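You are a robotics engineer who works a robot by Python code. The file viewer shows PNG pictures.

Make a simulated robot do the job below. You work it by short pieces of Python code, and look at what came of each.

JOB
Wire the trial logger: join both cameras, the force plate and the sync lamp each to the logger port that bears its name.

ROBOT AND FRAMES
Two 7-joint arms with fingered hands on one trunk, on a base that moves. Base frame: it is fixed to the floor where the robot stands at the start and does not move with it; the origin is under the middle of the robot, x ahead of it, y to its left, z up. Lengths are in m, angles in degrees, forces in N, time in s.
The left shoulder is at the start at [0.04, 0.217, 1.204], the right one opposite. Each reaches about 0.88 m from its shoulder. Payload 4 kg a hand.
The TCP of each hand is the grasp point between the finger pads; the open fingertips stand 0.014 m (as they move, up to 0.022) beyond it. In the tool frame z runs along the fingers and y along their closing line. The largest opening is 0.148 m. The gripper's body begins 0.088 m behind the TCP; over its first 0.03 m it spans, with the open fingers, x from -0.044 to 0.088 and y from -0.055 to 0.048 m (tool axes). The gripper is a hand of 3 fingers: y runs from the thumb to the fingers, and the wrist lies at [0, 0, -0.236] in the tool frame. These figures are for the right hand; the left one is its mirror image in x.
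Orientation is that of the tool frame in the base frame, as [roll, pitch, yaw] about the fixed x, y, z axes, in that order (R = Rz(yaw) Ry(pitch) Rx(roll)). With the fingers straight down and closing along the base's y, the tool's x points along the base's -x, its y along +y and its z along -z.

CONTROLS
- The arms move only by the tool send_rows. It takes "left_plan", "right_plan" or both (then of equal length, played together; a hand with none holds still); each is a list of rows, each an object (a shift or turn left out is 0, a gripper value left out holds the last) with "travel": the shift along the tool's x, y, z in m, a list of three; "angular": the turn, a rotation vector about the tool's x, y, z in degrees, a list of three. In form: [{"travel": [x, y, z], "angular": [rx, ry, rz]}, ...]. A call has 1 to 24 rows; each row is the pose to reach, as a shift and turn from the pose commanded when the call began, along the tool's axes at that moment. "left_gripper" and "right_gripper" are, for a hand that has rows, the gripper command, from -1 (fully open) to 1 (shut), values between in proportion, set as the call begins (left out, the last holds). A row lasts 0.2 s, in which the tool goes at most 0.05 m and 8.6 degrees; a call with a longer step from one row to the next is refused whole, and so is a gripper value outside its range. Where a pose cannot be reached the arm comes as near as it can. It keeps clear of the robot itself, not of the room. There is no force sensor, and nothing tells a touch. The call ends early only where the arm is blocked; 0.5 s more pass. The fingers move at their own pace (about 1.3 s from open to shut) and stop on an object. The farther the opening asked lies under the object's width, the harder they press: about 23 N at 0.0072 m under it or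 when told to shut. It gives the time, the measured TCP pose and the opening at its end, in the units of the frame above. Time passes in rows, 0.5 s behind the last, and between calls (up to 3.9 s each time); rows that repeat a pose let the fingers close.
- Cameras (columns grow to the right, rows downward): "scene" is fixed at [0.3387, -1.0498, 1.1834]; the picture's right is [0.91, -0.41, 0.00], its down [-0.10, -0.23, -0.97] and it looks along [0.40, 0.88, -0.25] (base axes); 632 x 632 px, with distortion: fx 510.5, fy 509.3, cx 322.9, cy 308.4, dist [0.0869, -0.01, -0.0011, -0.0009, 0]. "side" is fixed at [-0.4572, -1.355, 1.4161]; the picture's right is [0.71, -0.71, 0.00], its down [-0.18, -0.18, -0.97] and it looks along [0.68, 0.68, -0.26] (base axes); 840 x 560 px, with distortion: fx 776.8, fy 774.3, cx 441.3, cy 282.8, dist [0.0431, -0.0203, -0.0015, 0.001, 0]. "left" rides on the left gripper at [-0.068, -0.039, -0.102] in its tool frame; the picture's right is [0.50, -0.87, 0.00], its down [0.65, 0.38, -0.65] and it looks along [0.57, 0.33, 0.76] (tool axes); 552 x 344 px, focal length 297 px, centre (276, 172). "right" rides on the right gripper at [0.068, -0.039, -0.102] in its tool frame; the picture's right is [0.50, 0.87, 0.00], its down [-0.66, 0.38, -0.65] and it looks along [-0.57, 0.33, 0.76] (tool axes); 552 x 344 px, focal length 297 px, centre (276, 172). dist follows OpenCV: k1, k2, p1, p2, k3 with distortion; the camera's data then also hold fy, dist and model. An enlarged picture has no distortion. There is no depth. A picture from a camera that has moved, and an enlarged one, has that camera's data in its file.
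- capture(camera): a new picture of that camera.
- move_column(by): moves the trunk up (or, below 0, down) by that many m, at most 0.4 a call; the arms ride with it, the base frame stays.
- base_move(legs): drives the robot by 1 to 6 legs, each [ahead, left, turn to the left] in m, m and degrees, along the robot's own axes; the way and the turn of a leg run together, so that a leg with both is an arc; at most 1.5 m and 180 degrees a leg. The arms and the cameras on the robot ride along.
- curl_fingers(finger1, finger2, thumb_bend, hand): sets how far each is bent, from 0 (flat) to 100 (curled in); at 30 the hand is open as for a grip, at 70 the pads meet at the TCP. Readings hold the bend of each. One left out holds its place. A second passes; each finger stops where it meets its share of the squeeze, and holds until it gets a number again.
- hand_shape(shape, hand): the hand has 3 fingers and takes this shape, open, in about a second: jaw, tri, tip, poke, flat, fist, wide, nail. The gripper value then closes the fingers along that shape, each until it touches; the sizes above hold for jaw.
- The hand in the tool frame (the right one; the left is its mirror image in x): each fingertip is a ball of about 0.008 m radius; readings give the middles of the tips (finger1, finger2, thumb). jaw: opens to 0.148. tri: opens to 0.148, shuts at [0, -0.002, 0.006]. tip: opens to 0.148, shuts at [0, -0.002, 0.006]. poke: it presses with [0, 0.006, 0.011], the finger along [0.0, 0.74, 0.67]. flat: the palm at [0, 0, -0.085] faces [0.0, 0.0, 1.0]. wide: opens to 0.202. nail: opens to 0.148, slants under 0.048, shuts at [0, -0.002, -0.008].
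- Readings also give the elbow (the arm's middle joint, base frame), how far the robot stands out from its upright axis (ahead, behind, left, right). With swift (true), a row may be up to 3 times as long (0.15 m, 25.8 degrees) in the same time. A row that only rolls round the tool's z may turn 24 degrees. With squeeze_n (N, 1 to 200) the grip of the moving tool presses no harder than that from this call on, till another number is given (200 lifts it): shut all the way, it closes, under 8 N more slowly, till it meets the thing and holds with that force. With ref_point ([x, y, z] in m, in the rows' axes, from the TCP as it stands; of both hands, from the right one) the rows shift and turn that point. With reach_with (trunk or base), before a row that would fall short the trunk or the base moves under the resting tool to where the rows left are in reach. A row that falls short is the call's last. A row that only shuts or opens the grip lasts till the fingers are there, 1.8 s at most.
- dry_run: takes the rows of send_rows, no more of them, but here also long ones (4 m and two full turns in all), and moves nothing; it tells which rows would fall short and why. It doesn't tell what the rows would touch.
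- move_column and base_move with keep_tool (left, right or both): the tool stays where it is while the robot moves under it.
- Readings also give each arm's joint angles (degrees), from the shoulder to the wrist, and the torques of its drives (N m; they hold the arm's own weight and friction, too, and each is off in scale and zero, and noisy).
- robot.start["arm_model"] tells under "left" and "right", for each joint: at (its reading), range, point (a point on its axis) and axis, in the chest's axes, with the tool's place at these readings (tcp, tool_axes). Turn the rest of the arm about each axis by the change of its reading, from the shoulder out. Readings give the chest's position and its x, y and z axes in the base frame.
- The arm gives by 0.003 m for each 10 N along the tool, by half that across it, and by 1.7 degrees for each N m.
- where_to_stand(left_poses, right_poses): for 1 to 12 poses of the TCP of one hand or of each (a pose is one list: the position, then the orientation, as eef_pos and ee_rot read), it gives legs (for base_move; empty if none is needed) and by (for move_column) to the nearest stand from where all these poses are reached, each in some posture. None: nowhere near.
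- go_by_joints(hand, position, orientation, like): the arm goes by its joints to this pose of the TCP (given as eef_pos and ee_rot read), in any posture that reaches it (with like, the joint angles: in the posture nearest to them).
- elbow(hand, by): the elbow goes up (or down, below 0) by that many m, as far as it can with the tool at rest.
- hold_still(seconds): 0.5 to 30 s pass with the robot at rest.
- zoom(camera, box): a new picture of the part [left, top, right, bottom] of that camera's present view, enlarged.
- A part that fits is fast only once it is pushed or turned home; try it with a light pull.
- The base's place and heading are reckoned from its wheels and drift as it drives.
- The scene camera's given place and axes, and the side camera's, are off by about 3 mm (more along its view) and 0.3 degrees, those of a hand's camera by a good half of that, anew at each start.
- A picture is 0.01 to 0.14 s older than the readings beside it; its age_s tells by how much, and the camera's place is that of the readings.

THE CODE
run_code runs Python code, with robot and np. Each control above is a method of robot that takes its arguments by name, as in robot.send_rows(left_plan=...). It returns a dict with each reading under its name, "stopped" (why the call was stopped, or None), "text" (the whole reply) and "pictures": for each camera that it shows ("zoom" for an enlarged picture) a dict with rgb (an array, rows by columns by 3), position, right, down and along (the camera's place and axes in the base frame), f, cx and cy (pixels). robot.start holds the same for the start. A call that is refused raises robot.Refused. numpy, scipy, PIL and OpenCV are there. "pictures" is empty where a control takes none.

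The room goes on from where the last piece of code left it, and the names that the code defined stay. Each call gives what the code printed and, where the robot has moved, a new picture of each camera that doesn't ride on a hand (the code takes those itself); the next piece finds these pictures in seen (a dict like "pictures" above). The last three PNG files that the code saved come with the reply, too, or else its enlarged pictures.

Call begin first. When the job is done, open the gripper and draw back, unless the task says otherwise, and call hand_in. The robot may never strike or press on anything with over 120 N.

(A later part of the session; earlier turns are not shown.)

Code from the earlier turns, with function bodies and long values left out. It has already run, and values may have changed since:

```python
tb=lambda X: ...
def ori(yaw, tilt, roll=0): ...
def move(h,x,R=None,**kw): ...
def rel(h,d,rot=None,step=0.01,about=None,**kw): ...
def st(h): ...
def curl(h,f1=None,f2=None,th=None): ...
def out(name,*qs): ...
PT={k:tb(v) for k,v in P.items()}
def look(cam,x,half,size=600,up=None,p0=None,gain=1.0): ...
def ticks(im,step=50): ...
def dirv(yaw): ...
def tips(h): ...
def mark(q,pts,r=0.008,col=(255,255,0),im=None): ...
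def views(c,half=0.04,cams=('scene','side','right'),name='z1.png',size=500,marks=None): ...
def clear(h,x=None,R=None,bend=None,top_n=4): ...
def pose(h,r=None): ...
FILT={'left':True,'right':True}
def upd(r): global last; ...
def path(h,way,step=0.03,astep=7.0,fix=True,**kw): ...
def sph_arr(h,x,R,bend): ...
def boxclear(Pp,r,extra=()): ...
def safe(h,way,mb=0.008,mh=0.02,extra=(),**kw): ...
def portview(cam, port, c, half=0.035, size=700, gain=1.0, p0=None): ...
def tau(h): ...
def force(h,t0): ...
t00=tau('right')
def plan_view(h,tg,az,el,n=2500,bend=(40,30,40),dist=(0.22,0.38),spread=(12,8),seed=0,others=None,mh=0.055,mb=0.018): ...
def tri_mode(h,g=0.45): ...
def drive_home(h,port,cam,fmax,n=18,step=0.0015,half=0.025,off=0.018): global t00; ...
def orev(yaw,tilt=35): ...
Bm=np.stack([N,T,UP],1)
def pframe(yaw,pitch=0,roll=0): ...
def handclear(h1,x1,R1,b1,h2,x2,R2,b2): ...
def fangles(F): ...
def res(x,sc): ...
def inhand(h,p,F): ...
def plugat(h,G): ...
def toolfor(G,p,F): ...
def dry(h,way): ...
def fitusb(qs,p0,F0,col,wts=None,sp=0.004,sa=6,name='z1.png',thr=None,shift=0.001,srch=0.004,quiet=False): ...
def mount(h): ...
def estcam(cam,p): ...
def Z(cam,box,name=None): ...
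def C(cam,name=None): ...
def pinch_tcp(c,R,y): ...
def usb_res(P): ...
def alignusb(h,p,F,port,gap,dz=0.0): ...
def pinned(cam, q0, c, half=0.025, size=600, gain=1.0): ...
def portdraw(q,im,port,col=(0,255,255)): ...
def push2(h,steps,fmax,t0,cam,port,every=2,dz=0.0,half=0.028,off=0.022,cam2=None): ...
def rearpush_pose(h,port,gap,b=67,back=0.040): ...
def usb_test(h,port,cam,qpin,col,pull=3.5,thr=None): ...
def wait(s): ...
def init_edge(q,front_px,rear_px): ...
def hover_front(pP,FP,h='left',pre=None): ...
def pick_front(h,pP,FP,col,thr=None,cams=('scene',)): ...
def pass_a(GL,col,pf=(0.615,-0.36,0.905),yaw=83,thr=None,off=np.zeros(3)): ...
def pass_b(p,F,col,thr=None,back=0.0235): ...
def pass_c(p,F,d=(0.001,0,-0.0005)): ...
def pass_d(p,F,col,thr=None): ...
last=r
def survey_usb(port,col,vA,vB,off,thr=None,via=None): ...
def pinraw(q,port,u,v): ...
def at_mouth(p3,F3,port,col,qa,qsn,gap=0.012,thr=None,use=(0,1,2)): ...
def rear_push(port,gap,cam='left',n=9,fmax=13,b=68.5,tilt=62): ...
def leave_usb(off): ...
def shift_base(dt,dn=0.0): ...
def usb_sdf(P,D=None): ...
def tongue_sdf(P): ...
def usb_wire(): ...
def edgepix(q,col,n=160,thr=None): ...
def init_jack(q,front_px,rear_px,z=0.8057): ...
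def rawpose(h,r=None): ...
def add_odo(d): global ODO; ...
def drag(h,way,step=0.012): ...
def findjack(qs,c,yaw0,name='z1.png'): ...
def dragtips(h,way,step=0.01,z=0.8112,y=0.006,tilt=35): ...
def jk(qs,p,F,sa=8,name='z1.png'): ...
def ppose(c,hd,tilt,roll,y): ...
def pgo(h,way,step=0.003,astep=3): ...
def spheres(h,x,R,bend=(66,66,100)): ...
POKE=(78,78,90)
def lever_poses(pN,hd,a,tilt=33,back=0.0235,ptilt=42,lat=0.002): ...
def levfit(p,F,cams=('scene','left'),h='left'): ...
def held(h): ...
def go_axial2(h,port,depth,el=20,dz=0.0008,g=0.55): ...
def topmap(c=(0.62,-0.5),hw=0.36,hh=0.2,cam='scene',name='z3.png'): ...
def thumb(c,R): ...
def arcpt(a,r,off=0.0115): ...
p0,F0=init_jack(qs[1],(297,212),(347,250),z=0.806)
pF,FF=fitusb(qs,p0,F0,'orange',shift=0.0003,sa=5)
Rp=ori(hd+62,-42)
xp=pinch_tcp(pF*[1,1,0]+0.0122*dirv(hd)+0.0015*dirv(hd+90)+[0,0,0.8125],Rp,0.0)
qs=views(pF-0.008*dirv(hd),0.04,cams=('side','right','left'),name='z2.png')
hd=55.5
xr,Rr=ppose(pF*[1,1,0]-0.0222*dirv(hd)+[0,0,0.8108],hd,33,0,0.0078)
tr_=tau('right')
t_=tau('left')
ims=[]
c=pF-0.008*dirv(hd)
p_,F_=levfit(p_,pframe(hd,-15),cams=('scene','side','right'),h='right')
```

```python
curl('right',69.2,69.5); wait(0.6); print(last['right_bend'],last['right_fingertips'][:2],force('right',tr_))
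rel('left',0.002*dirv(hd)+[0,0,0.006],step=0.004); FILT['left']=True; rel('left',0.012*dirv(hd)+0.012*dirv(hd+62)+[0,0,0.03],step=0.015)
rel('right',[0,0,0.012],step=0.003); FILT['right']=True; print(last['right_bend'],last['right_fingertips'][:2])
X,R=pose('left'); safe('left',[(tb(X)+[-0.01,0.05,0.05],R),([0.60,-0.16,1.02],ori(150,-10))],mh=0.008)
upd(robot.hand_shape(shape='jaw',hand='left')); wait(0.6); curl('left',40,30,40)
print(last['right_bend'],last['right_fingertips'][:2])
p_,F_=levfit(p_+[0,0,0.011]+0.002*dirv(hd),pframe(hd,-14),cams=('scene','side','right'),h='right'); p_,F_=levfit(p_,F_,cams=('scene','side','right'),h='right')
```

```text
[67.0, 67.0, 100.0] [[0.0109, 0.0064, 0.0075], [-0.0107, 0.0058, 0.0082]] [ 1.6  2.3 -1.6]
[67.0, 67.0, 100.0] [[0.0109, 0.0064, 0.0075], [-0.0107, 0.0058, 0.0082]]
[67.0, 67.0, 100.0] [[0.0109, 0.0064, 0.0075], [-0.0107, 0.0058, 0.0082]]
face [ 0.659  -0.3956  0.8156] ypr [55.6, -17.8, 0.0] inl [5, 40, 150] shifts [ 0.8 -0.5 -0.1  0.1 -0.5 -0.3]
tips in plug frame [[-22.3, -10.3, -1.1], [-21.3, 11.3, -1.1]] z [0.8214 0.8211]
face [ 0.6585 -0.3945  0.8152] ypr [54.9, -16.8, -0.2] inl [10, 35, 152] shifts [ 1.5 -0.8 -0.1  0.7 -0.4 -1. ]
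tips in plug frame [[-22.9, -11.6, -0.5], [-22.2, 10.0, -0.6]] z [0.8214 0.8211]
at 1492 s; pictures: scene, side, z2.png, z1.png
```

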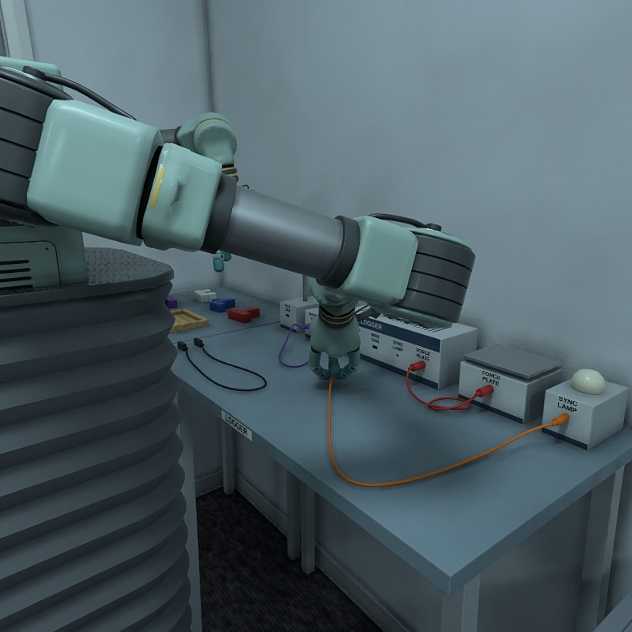

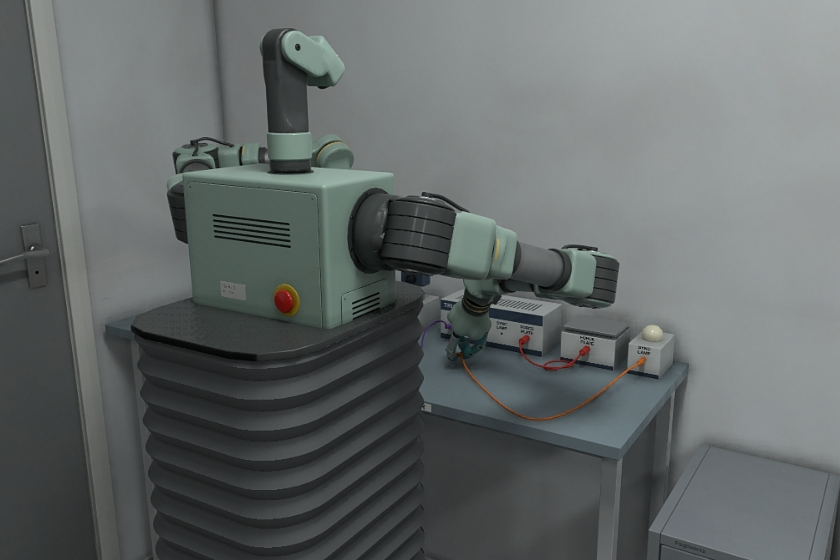

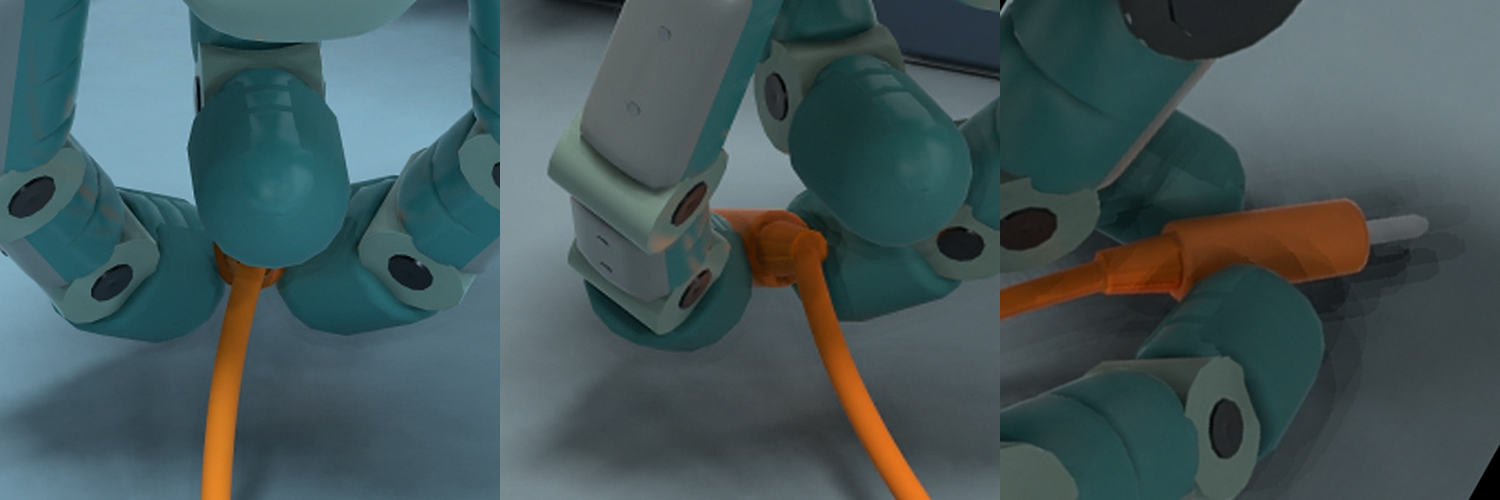

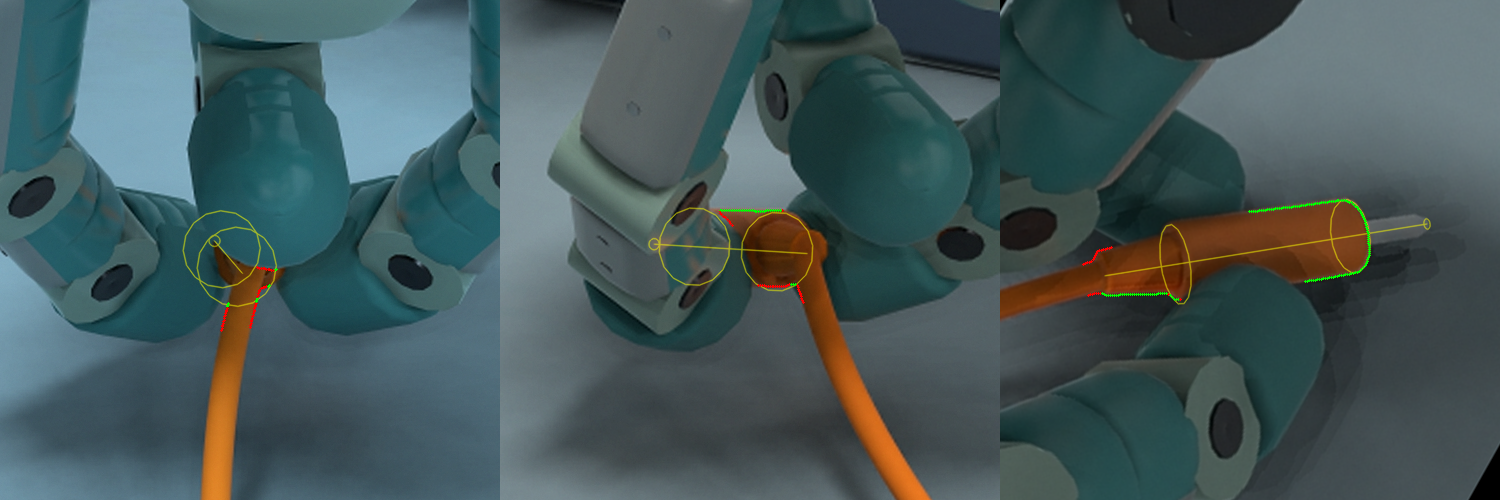

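```python
p_=np.array([0.6589,-0.3954,0.8158]); F_=pframe(55,-17); GR=inhand('right',p_,F_); port='L_sync'; pt=PT[port]
XB=[([0.733,-0.524,0.832],[0.781,-0.508,0.848]),([0.74,-0.333,0.835],[0.781,-0.315,0.845])]
x_,R_=toolfor(GR,pt,Bm); print(boxclear(*sph_arr('right',x_,R_,(67,67,100))[:2],XB),clear('right',x_,R_,None,2))
W=[toolfor(GR,[0.665,-0.405,0.84],pframe(48,-13)),toolfor(GR,[0.69,-0.43,0.85],pframe(25,-6)),toolfor(GR,[0.725,-0.452,0.846],pframe(0,0)),toolfor(GR,pt-[0.03,0,0],Bm)]
for w in W:
    safe('right',[w],step=0.008,astep=3,extra=XB,mb=0.004); print(last['right_fingertips'][:2],np.round(last['right_joint angles']))
    if not held('right'): print('LOST'); break
if held('right'):
    tg=[pt-[0.002,0,0],pt-[0.018,0,0],pt-[0.033,0,0]]
    vA=plan_view('left',tg,-68,-24); vB=plan_view('left',tg,-55,-55)
    safe('left',[([0.66,-0.2,1.03],ori(180,0)),vB[:2]]); qb=portview('left',port,pt-[0.022,0,0],0.035,500)
    safe('left',[(vA[0]+[-0.03,0.0,0.07],vA[1]),vA[:2]]); qa=portview('left',port,pt-[0.022,0,0],0.035,500)
    qr=portview('right',port,pt-[0.022,0,0],0.035,500)
    p3,F3=fitusb([qa,qb,qr],*plugat('right',GR),'orange',shift=0.0004); print((p3-pt)*1000,last['right_fingertips'][:2])
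```

```text
0.014318526583802308 [(('f10', 'logger'), np.float64(15.7)), (('f20', 'logger'), np.float64(15.8))]
[[0.0109, 0.0064, 0.0075], [-0.0107, 0.0058, 0.0082]] [  69.   30.  -90.  104.   66.  -61. -128.]
[[0.0109, 0.0064, 0.0075], [-0.0107, 0.0058, 0.0082]] [ 62.  29. -85. 110.  48. -79. -94.]
[[0.0109, 0.0064, 0.0075], [-0.0107, 0.0058, 0.0082]] [  55.   20.  -80.  103.   40. -102.  -69.]
[[0.011, 0.0074, 0.0072], [-0.0107, 0.0058, 0.0082]] [ 57.  19. -80.  97.  39. -96. -72.]
view [-66.856, -23.061, 0.281, 31.577, 0.019, 0.069, 0.027, 0.009] [ 0.7162 -0.3209  0.9046] -123 [  69.   30.  -70.   81. -122.   78.   80.]
view [-55.933, -54.607, 0.323, -2.056, 0.079, 0.065, 0.02, 0.012] [ 0.7178 -0.3421  0.9987] -97 [  91.    7.  -85.   51. -133.  120.   86.]
left port seen 4.4 4.3 shift mm [ 0.5574 -1.4715  1.1073]
left port seen 4.3 4.3 shift mm [ 0.1122 -0.4247  1.03  ]
right port seen 4.6 4.2 shift mm [-0.786  -0.4622 -1.1127]
face [ 0.75   -0.4547  0.8397] ypr [-0.3, -0.4, 0.1] inl [68, 222, 247] shifts [-0.1  0.1 -0.3  0.3  0.3  0.2]
[-30.6717  -2.6552  -0.4971] [[0.011, 0.0074, 0.0072], [-0.0107, 0.0058, 0.0082]]
at 1511 s; pictures: scene, side, z1.png
```

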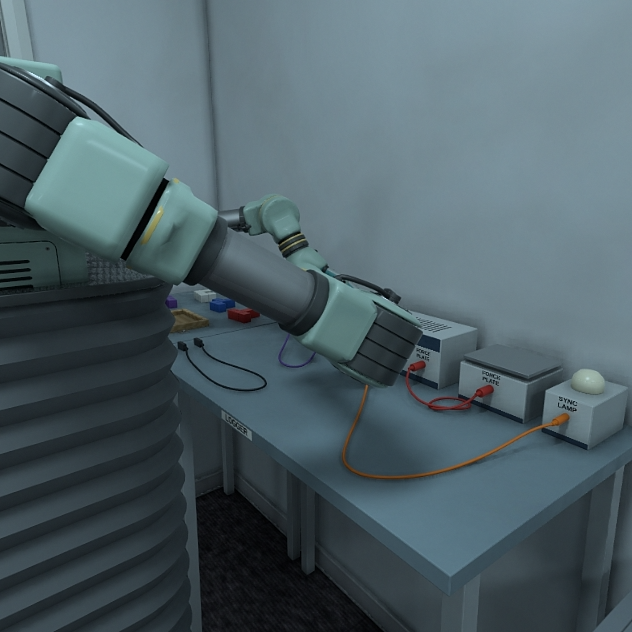

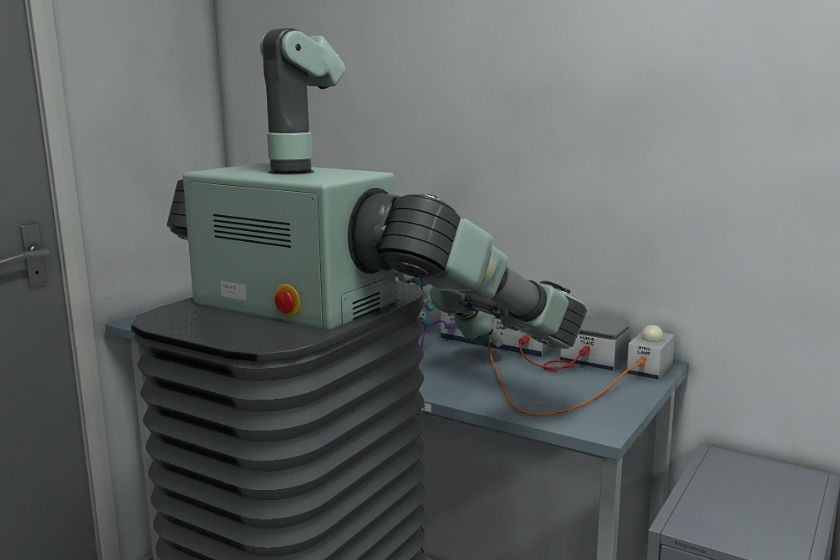

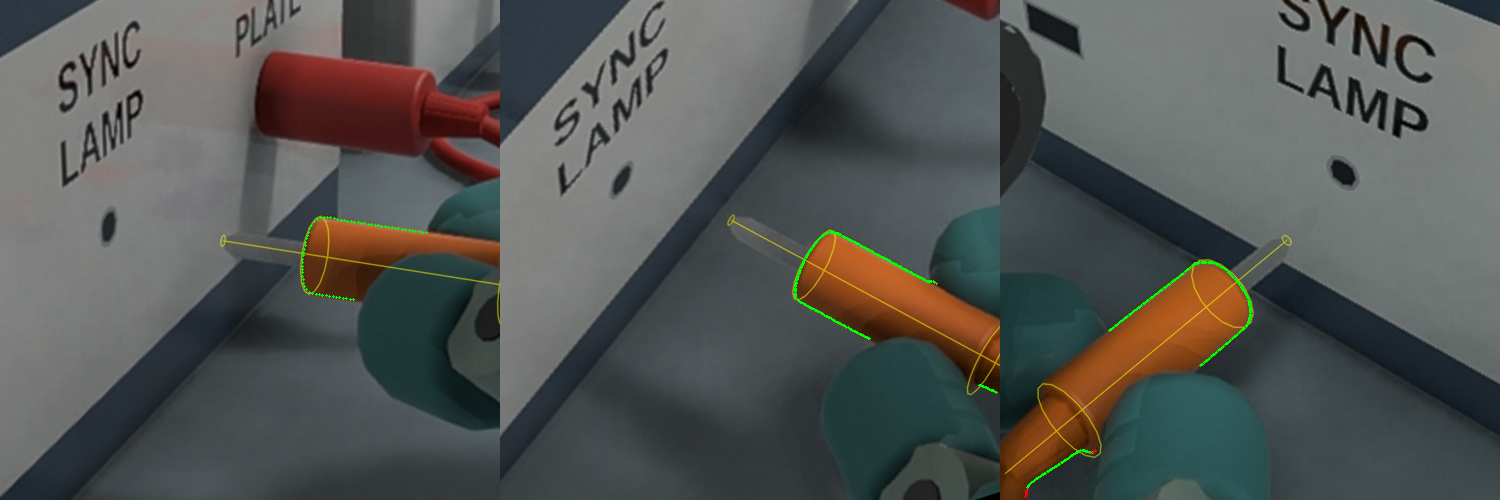

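```python
print('elbow',tb(np.array(last['right_elbow'])))
ya,pa,_=fangles(F3); F3=pframe(ya,pa)
alignusb('right',p3,F3,port,0.0165,dz=0.0002); c=pt-[0.012,0,0]
qq=[pinned('left',qa,c,0.022,600,gain=1.3),portview('right',port,c,0.022,600,gain=1.3)]
p4,F4=fitusb(qq,pt-[0.0165,0,0],Bm,'orange',shift=0.0002,srch=0.003); print((p4-pt)*1000,'tip',(p4+0.014*tb(F4[:,0])-pt)*1000,last['right_fingertips'][:2])
out('z2.png',*[mark(q,[pt-[d,0,0] for d in (0,0.002,0.004,0.008,0.012)],0.0001) for q in qq])
```

```text
elbow [ 0.447  -0.7149  1.0114]
right port seen 4.6 4.4 shift mm [-0.4957 -0.5316 -0.7824]
face [ 0.7641 -0.4521  0.841 ] ypr [-0.6, -0.6, -0.0] inl [172, 154] shifts [-0.  0.  0.  0.]
[-16.5564  -0.0346   0.7326] tip [-2.5579 -0.1824  0.5959] [[0.011, 0.0074, 0.0072], [-0.0107, 0.0058, 0.0082]]
at 1513 s; pictures: scene, side, z1.png, z2.png
```

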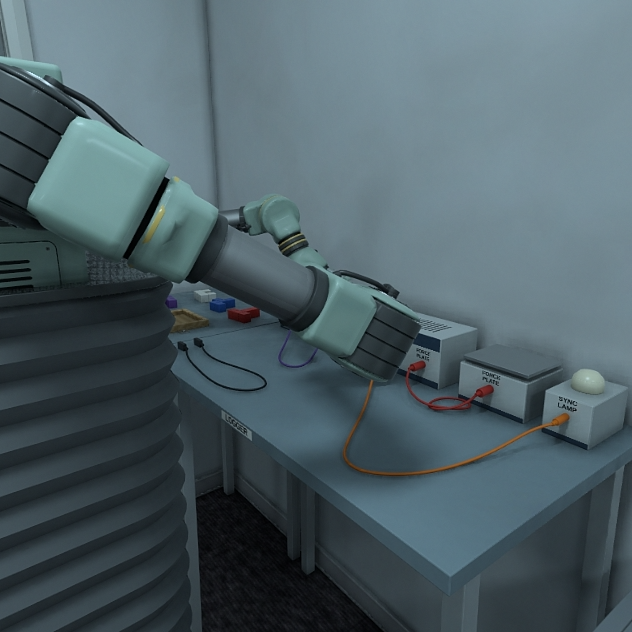

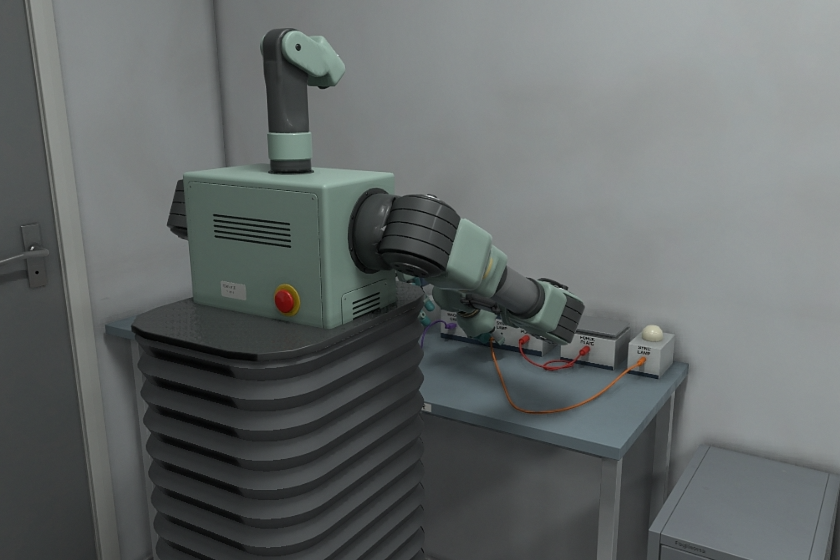

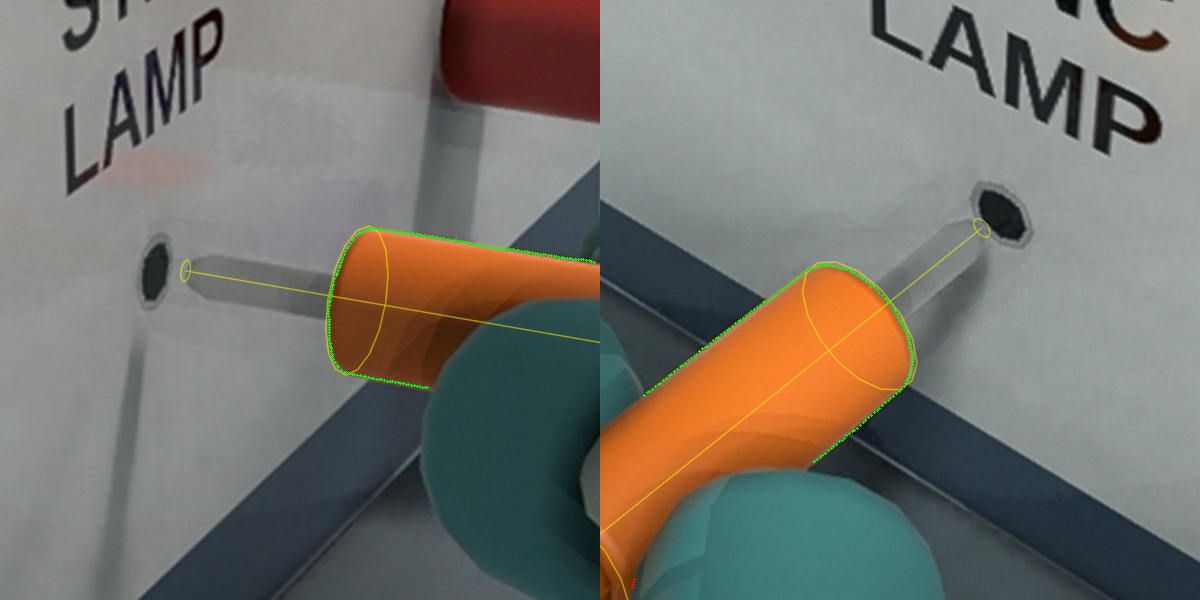

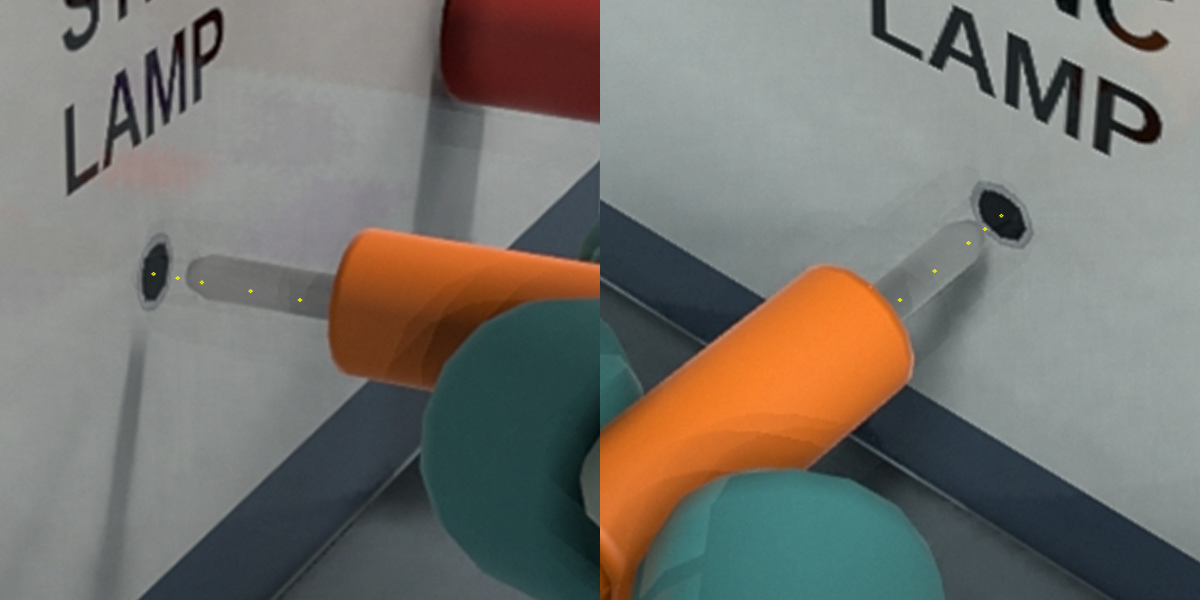

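```python
rel('right',[0.001,0.0001,-0.0004],step=0.002); t0=tau('right')
push2('right',[0.0015]*10,7,t0,'left',port,every=3,dz=0.00008,half=0.022,off=0.012,cam2='right'); print(last['right_fingertips'][:2])
```

```text
0 [ 0.2 -0.1 -0.1] [[-36.2, -1.3], [-34.7, -0.7], [-86.0, 12.5]] 0.7436 0.7435
1 [-1.2 -0.2  0.8] [[-34.7, -1.2], [-33.2, -0.7], [-84.5, 12.6]] 0.7438 0.745
2 [ 2.6  1.2 -1.7] [[-33.2, -1.1], [-31.7, -0.6], [-83.0, 12.7]] 0.7453 0.7465
3 [-0.1  0.5 -0.5] [[-30.9, -1.3], [-30.5, -1.7], [-81.5, 12.8]] 0.7454 0.748
4 [-1.2  0.7 -0.4] [[-29.4, -1.2], [-29.0, -1.6], [-80.0, 12.8]] 0.7471 0.7495
5 [-2.4 -0.  -0.9] [[-28.2, -2.0], [-27.5, -1.5], [-78.5, 12.9]] 0.7486 0.751
6 [-3.5  0.1 -0.7] [[-26.7, -1.9], [-27.5, -1.8], [-77.0, 13.0]] 0.7491 0.7525
7 [-1.8  0.2 -1.6] [[-25.2, -1.8], [-26.0, -1.8], [-75.5, 13.1]] 0.7516 0.754
8 [-4.9 -0.3 -0.3] [[-23.7, -1.7], [-24.5, -1.7], [-74.0, 13.2]] 0.7519 0.7555
9 [-5.8 -0.5 -0.4] [[-22.8, -2.5], [-23.0, -1.6], [-72.5, 13.2]] 0.7541 0.757
[[0.0113, 0.009, 0.0084], [-0.0111, 0.0082, 0.0078]]
at 1519 s; pictures: scene, side, z1.png
```

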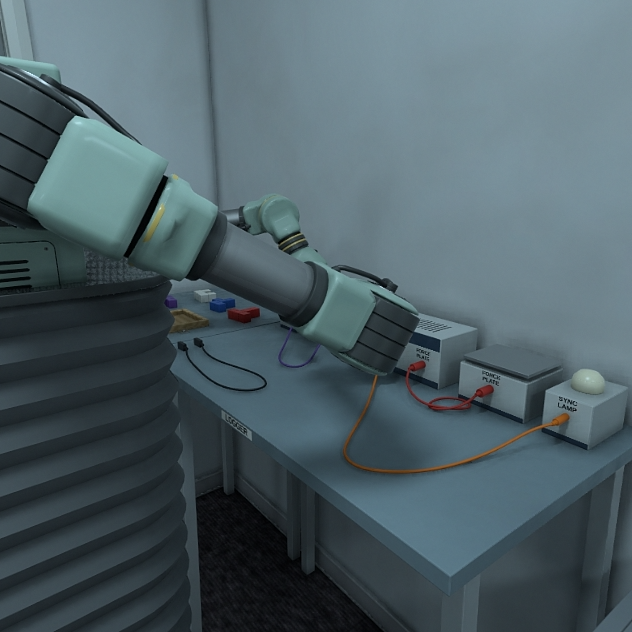

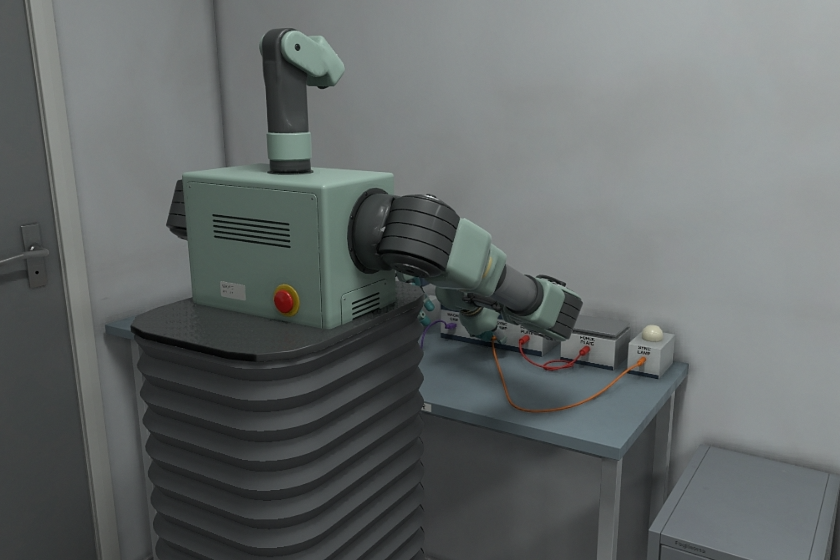

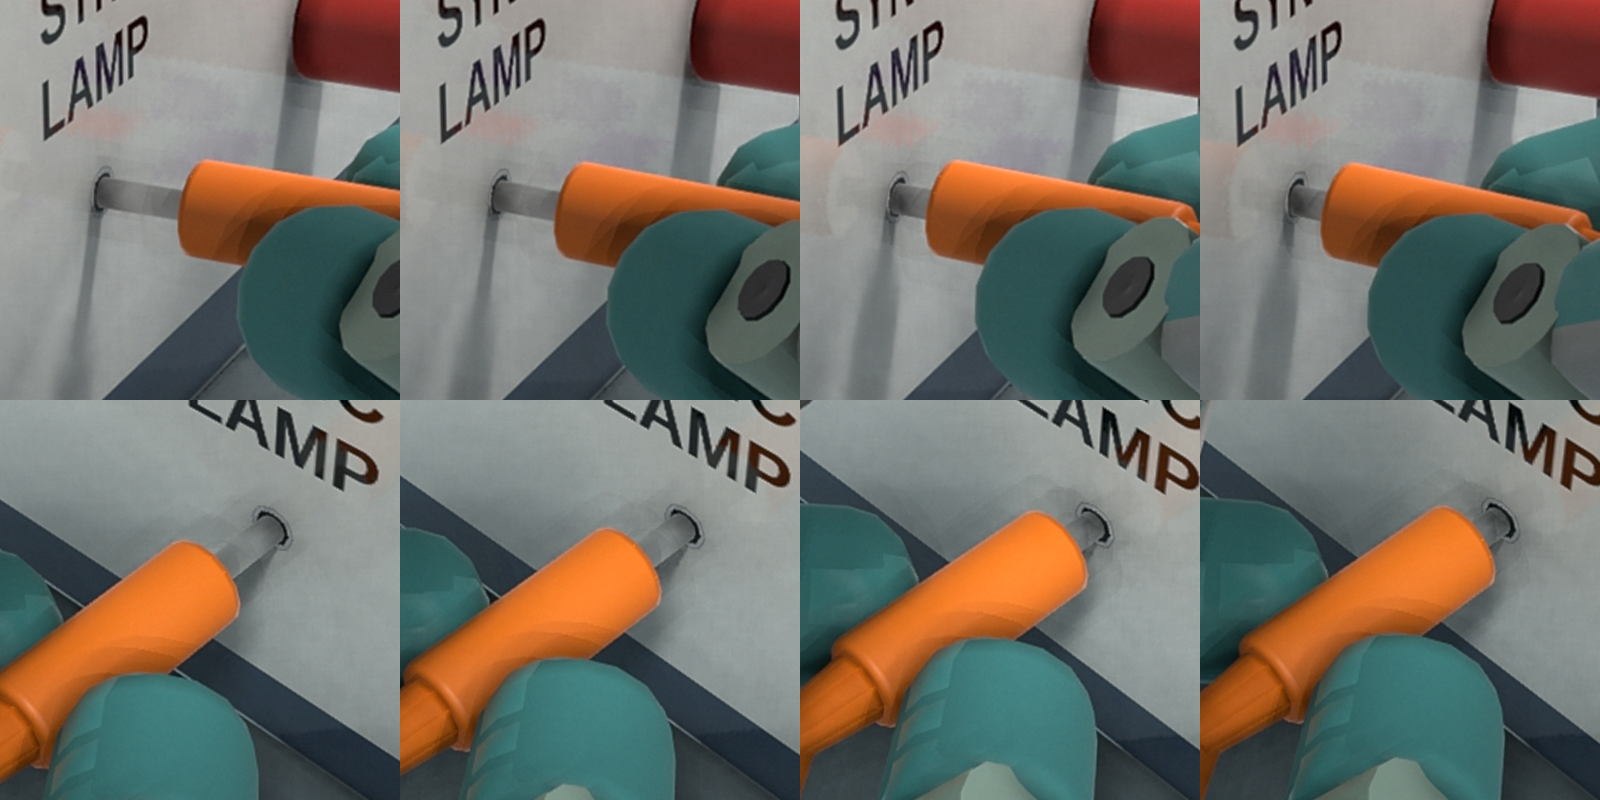

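```python
rel('right',[-0.003,0,0.0004],step=0.002); curl('right',60,60); FILT['right']=True
rel('right',[-0.010,0,0.006],step=0.006); rel('right',[-0.02,0,0.045],step=0.015)
c=pt-[0.022,0,0]; qq=[pinned('left',qa,c,0.035,500,gain=1.3),look('right',c,0.035,500,gain=1.3)]
p5,F5=fitusb(qq[:1],pt-[0.005,0,0],pframe(0,1),'orange',shift=0.0002,sp=0.001,name='z2.png'); print((p5-pt)*1000)
safe('right',[([0.65,pt[1]-0.01,0.97],ori(180,-35))]); upd(robot.elbow(hand='right',by=float(max(0.01,1.17-tb(np.array(last['right_elbow']))[2])))); tri_mode('right'); print('elbow',tb(np.array(last['right_elbow'])))
go_axial2('right',port,0.0245); print('elbow',tb(np.array(last['right_elbow'])),boxclear(*sph_arr('right',tb(pose('right')[0]),pose('right')[1],last['right_bend'])[:2],XB))
c=pt-[0.022,0,0]; qq=[pinned('left',qa,c,0.04,600,gain=1.3),look('right',c,0.04,600,gain=1.3)]
out('z1.png',*[mark(q,[pt,pt-[0.0052,0,0],pt-[0.0332,0,0],pt-[0.0432,0,0]],0.0004) for q in qq])
```

```text
face [ 0.7754 -0.4524  0.8401] ypr [2.2, 1.5, -0.1] inl [114] shifts [-0.  0.]
[-5.2763 -0.3157 -0.0965]
elbow [ 0.4907 -0.7368  1.1599]
[[0.0199, 0.0119, 0.0041], [-0.0204, 0.0122, 0.0049], [0.0005, -0.0243, 0.0048]] [(('th0', 'logger'), np.float64(7.1)), (('th1', 'logger'), np.float64(16.1)), (('f10', 'logger'), np.float64(19.3))]
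right tb [ 0.7508 -0.4523  0.8428] yaw 180.0 tilt -70.0 roll -0.0 q [66, 16, -107, 90, 18, -92, -44] bend [61.0, 61.0, 62.0] tips [[0.0209, 0.013, 0.0065], [-0.0217, 0.0118, 0.006], [0.0003, -0.0237, 0.0065]]
[[-28.2 -21.2 -11.9]
 [-28.2  21.4 -10.6]
 [-15.6  -0.6  22.6]]
elbow [ 0.4682 -0.6984  1.0415] 0.007377282079352851
at 1538 s; pictures: scene, side, z2.png, z1.png
```

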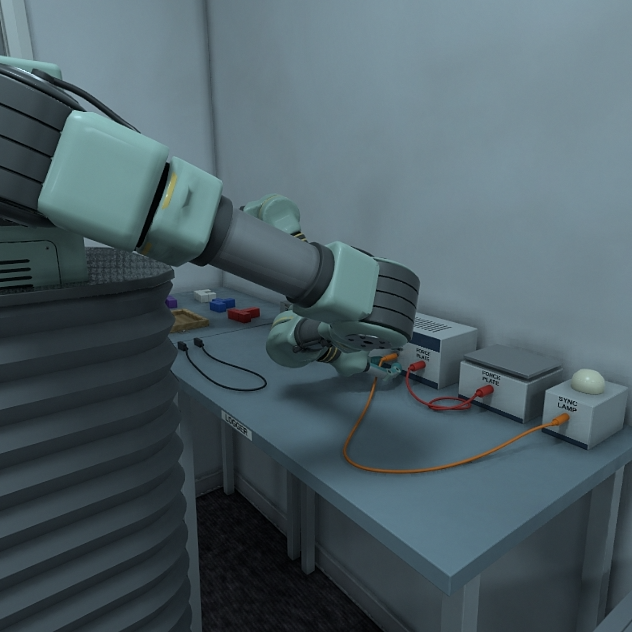

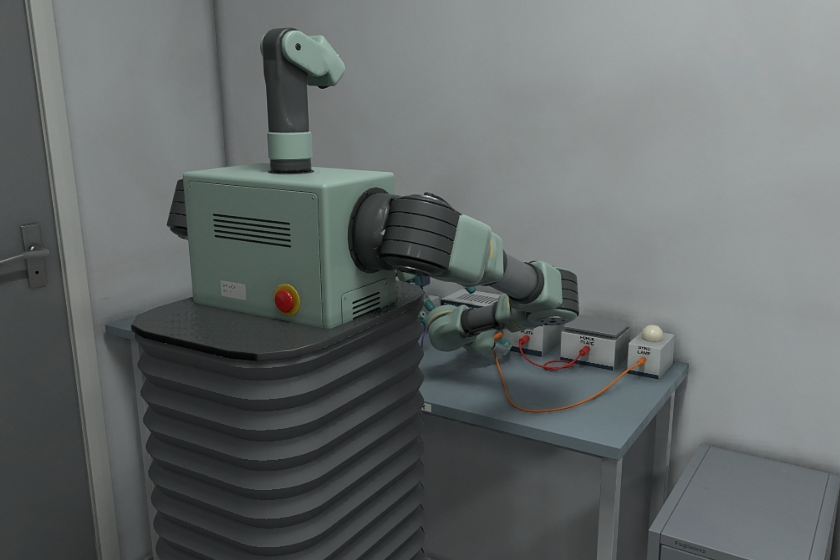

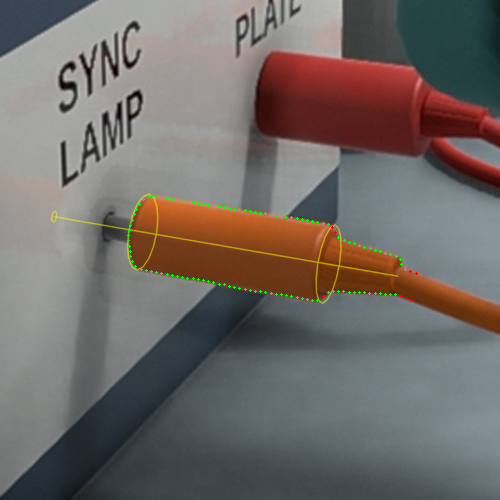

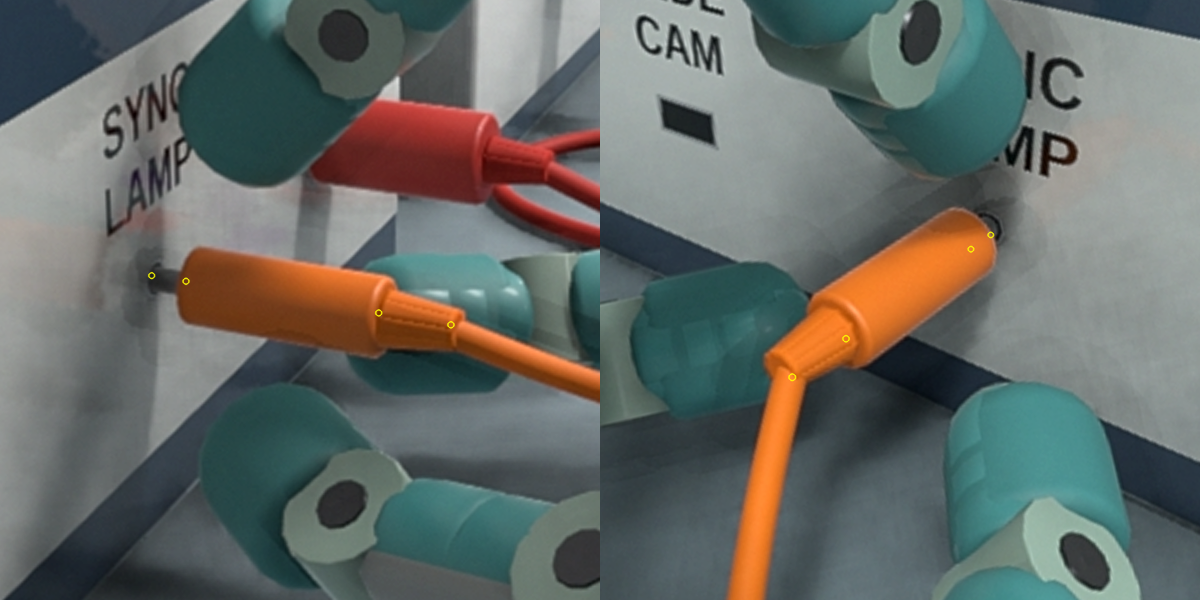

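```python
rel('right',[-0.0005,0.0007,0.0008],step=0.002)
drive_home('right',port,'left',17,n=14,step=0.0013); print(((tips('right')-pt)*1000).round(1))
out('z2.png',pinned('left',qa,pt-[0.012,0,0],0.022,500,gain=1.3),look('right',pt-[0.012,0,0],0.022,500,gain=1.3))
```

```text
0.0061 [[0.0085, 0.0043, 0.0051], [-0.0109, 0.0063, 0.0052], [0.0002, -0.0069, 0.0046]] [ 2.9 -0.9  2.2]
0 [-1.1 -1.8  3.6] [ 0.7497 -0.4517  0.8436] 0.7515
1 [-2.5 -2.2  3.7] [ 0.7499 -0.4515  0.8435] 0.7528
2 [-3.9 -1.8  4.2] [ 0.7501 -0.4514  0.8435] 0.7541
3 [-6.5 -2.6  4.5] [ 0.7521 -0.4511  0.8438] 0.7554
4 [-9.8 -3.4  5.3] [ 0.7526 -0.4508  0.8438] 0.7567
5 [-10.8  -3.8   5.5] [ 0.7526 -0.4508  0.8438] 0.758
6 [-12.9  -4.8   5.8] [ 0.7534 -0.4511  0.8442] 0.7593
7 [-16.7  -4.2   6.5] [ 0.7536 -0.4511  0.8442] 0.7606
8 [-18.3  -4.7   6.5] [ 0.7527 -0.4519  0.8445] 0.7619
[[-16.2  -8.9  -3.3]
 [-16.1  11.6  -3.5]
 [-13.5   0.2   7.3]]
at 1545 s; pictures: scene, side, z1.png, z2.png
```

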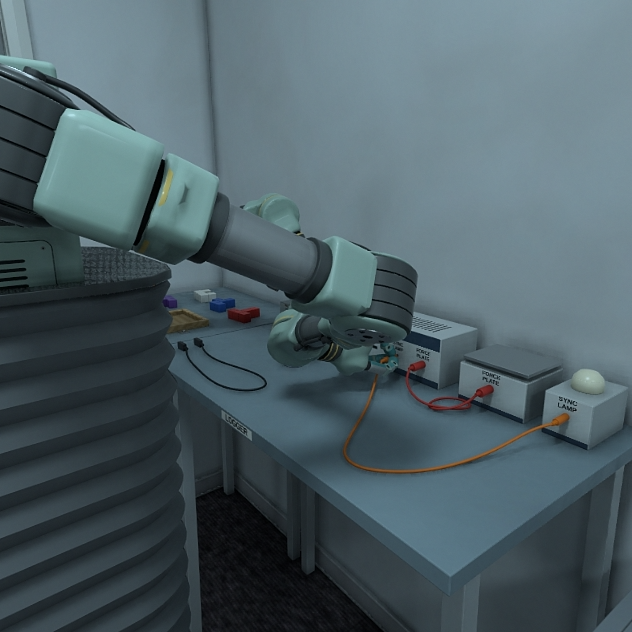

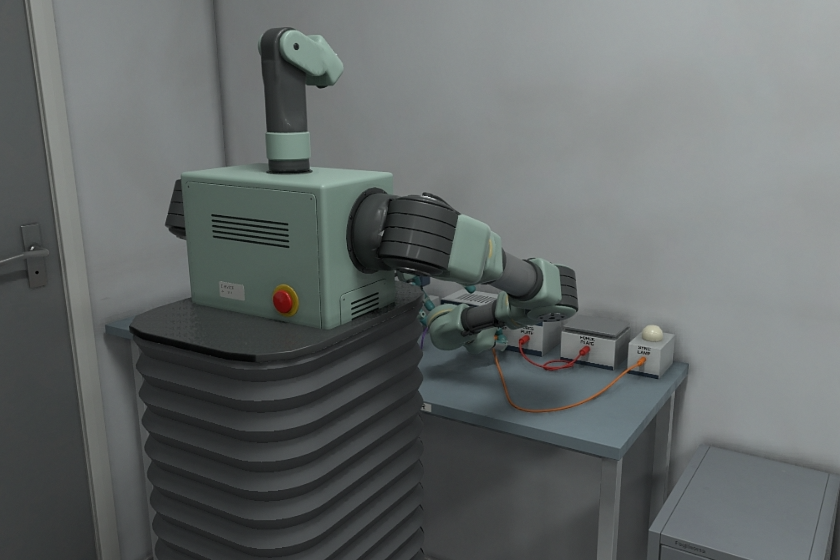

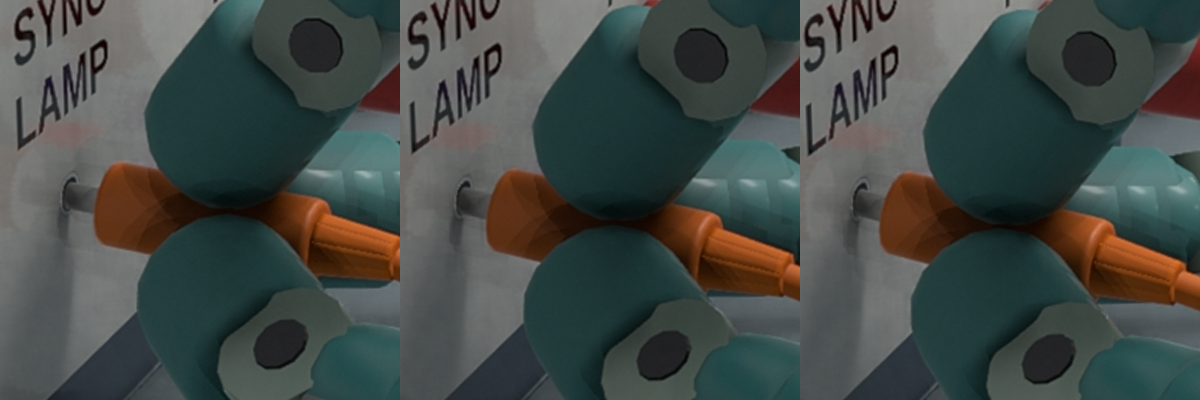

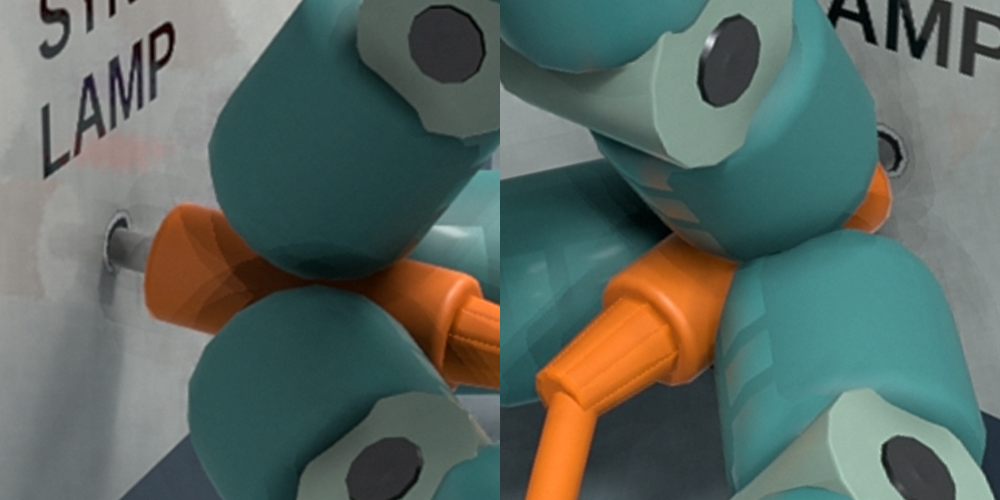

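```python
rel('right',[-0.004,0,0],step=0.002); print(force('right',t00))
rel('right',[0,-0.0015,0.002],step=0.001); print(force('right',t00))
ims=[look('left',pt-[0.018,0,0],0.025,400,gain=1.3)]
for i in range(8):
    F=force('right',t00)
    rel('right',[0.0012,float(np.clip(F[1]*0.00012,-0.0004,0.0004)),float(np.clip((F[2]-1.5)*0.00012,-0.0004,0.0004))]); F=force('right',t00); print(i,F,tb(rawpose('right')[0]),tb(pose('right')[0]))
    if i%3==2: ims.append(look('left',pt-[0.018,0,0],0.025,400,gain=1.3))
    if F[0]<-18: break
ims.append(look('left',pt-[0.018,0,0],0.025,400,gain=1.3)); out('z1.png',*ims)
```

```text
[2.  1.  4.4]
[4.  2.1 1.7]
0 [1.  2.4 2. ] [ 0.7581 -0.4509  0.8462] [ 0.7591 -0.4529  0.8458]
1 [-4.2  1.4  3.2] [ 0.7582 -0.451   0.8463] [ 0.7603 -0.4526  0.8458]
2 [-4.1  1.2  3. ] [ 0.7582 -0.451   0.8463] [ 0.7615 -0.4524  0.846 ]
3 [-7.5 -0.1  3.8] [ 0.7584 -0.4509  0.8463] [ 0.7627 -0.4523  0.8462]
4 [-10.8  -1.1   4.3] [ 0.7592 -0.4498  0.8461] [ 0.7639 -0.4523  0.8465]
5 [-12.2  -1.3   5.1] [ 0.7581 -0.4496  0.8461] [ 0.7651 -0.4524  0.8468]
6 [-3.7  0.2  5.3] [ 0.7626 -0.4503  0.849 ] [ 0.7663 -0.4526  0.8472]
7 [-5.1  1.1  5. ] [ 0.764  -0.4513  0.8484] [ 0.7675 -0.4526  0.8476]
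at 1551 s; pictures: scene, side, z1.png
```

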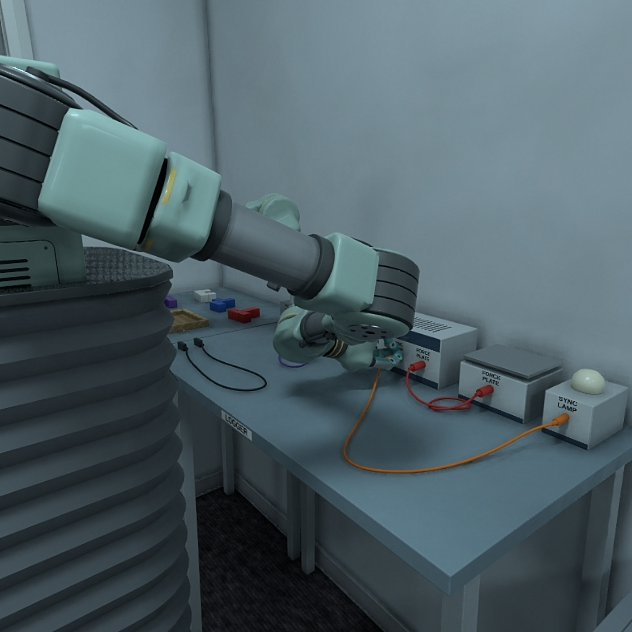

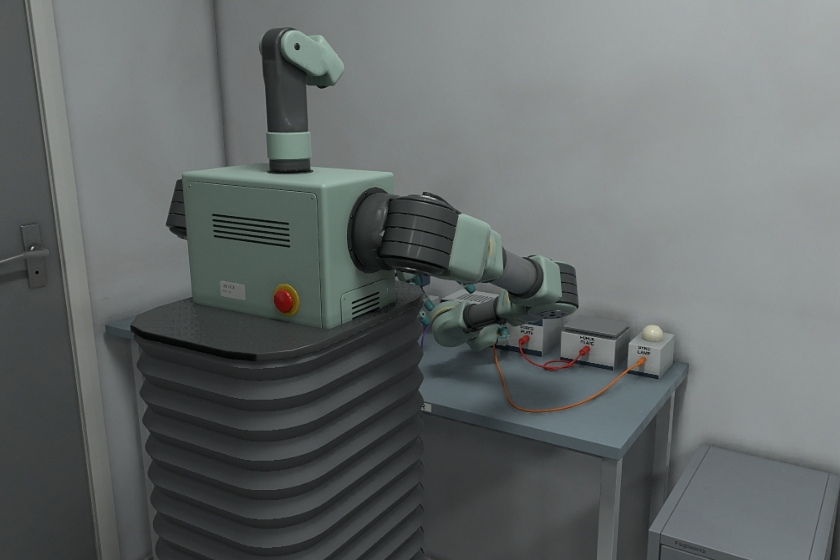

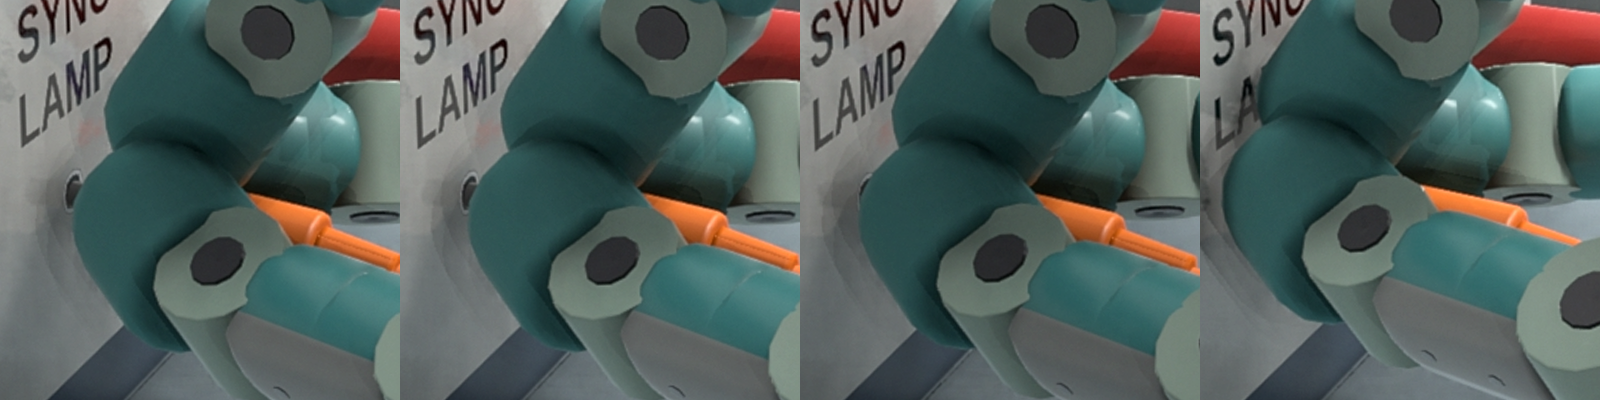

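```python
wait(0.5); print(last['right_fingertips'],last['right_grip_width'],force('right',t00),tb(rawpose('right')[0]),tb(pose('right')[0]))
X,R=rawpose('right'); print([((tb(X+R@np.array(t))-pt)*1000).round(1) for t in last['right_fingertips']])
c=pt-[0.022,0,0]; out('z1.png',pinned('left',qa,c,0.035,500,gain=1.3),look('right',c,0.035,500,gain=1.3),look('scene',c,0.035,500,gain=1.5))
```

```text
[[0.0088, -0.0004, 0.0078], [-0.01, 0.0013, 0.0054], [0.0003, -0.0049, 0.0056]] 0.0 [-7.8  0.2  6.2] [ 0.7642 -0.4511  0.8492] [ 0.7675 -0.4526  0.8476]
[array([-8.9, -7.8,  6.7]), array([-11.9,  10.9,   5.9]), array([-9.5,  0.7, 11.7])]
at 1552 s; pictures: scene, side, z1.png
```

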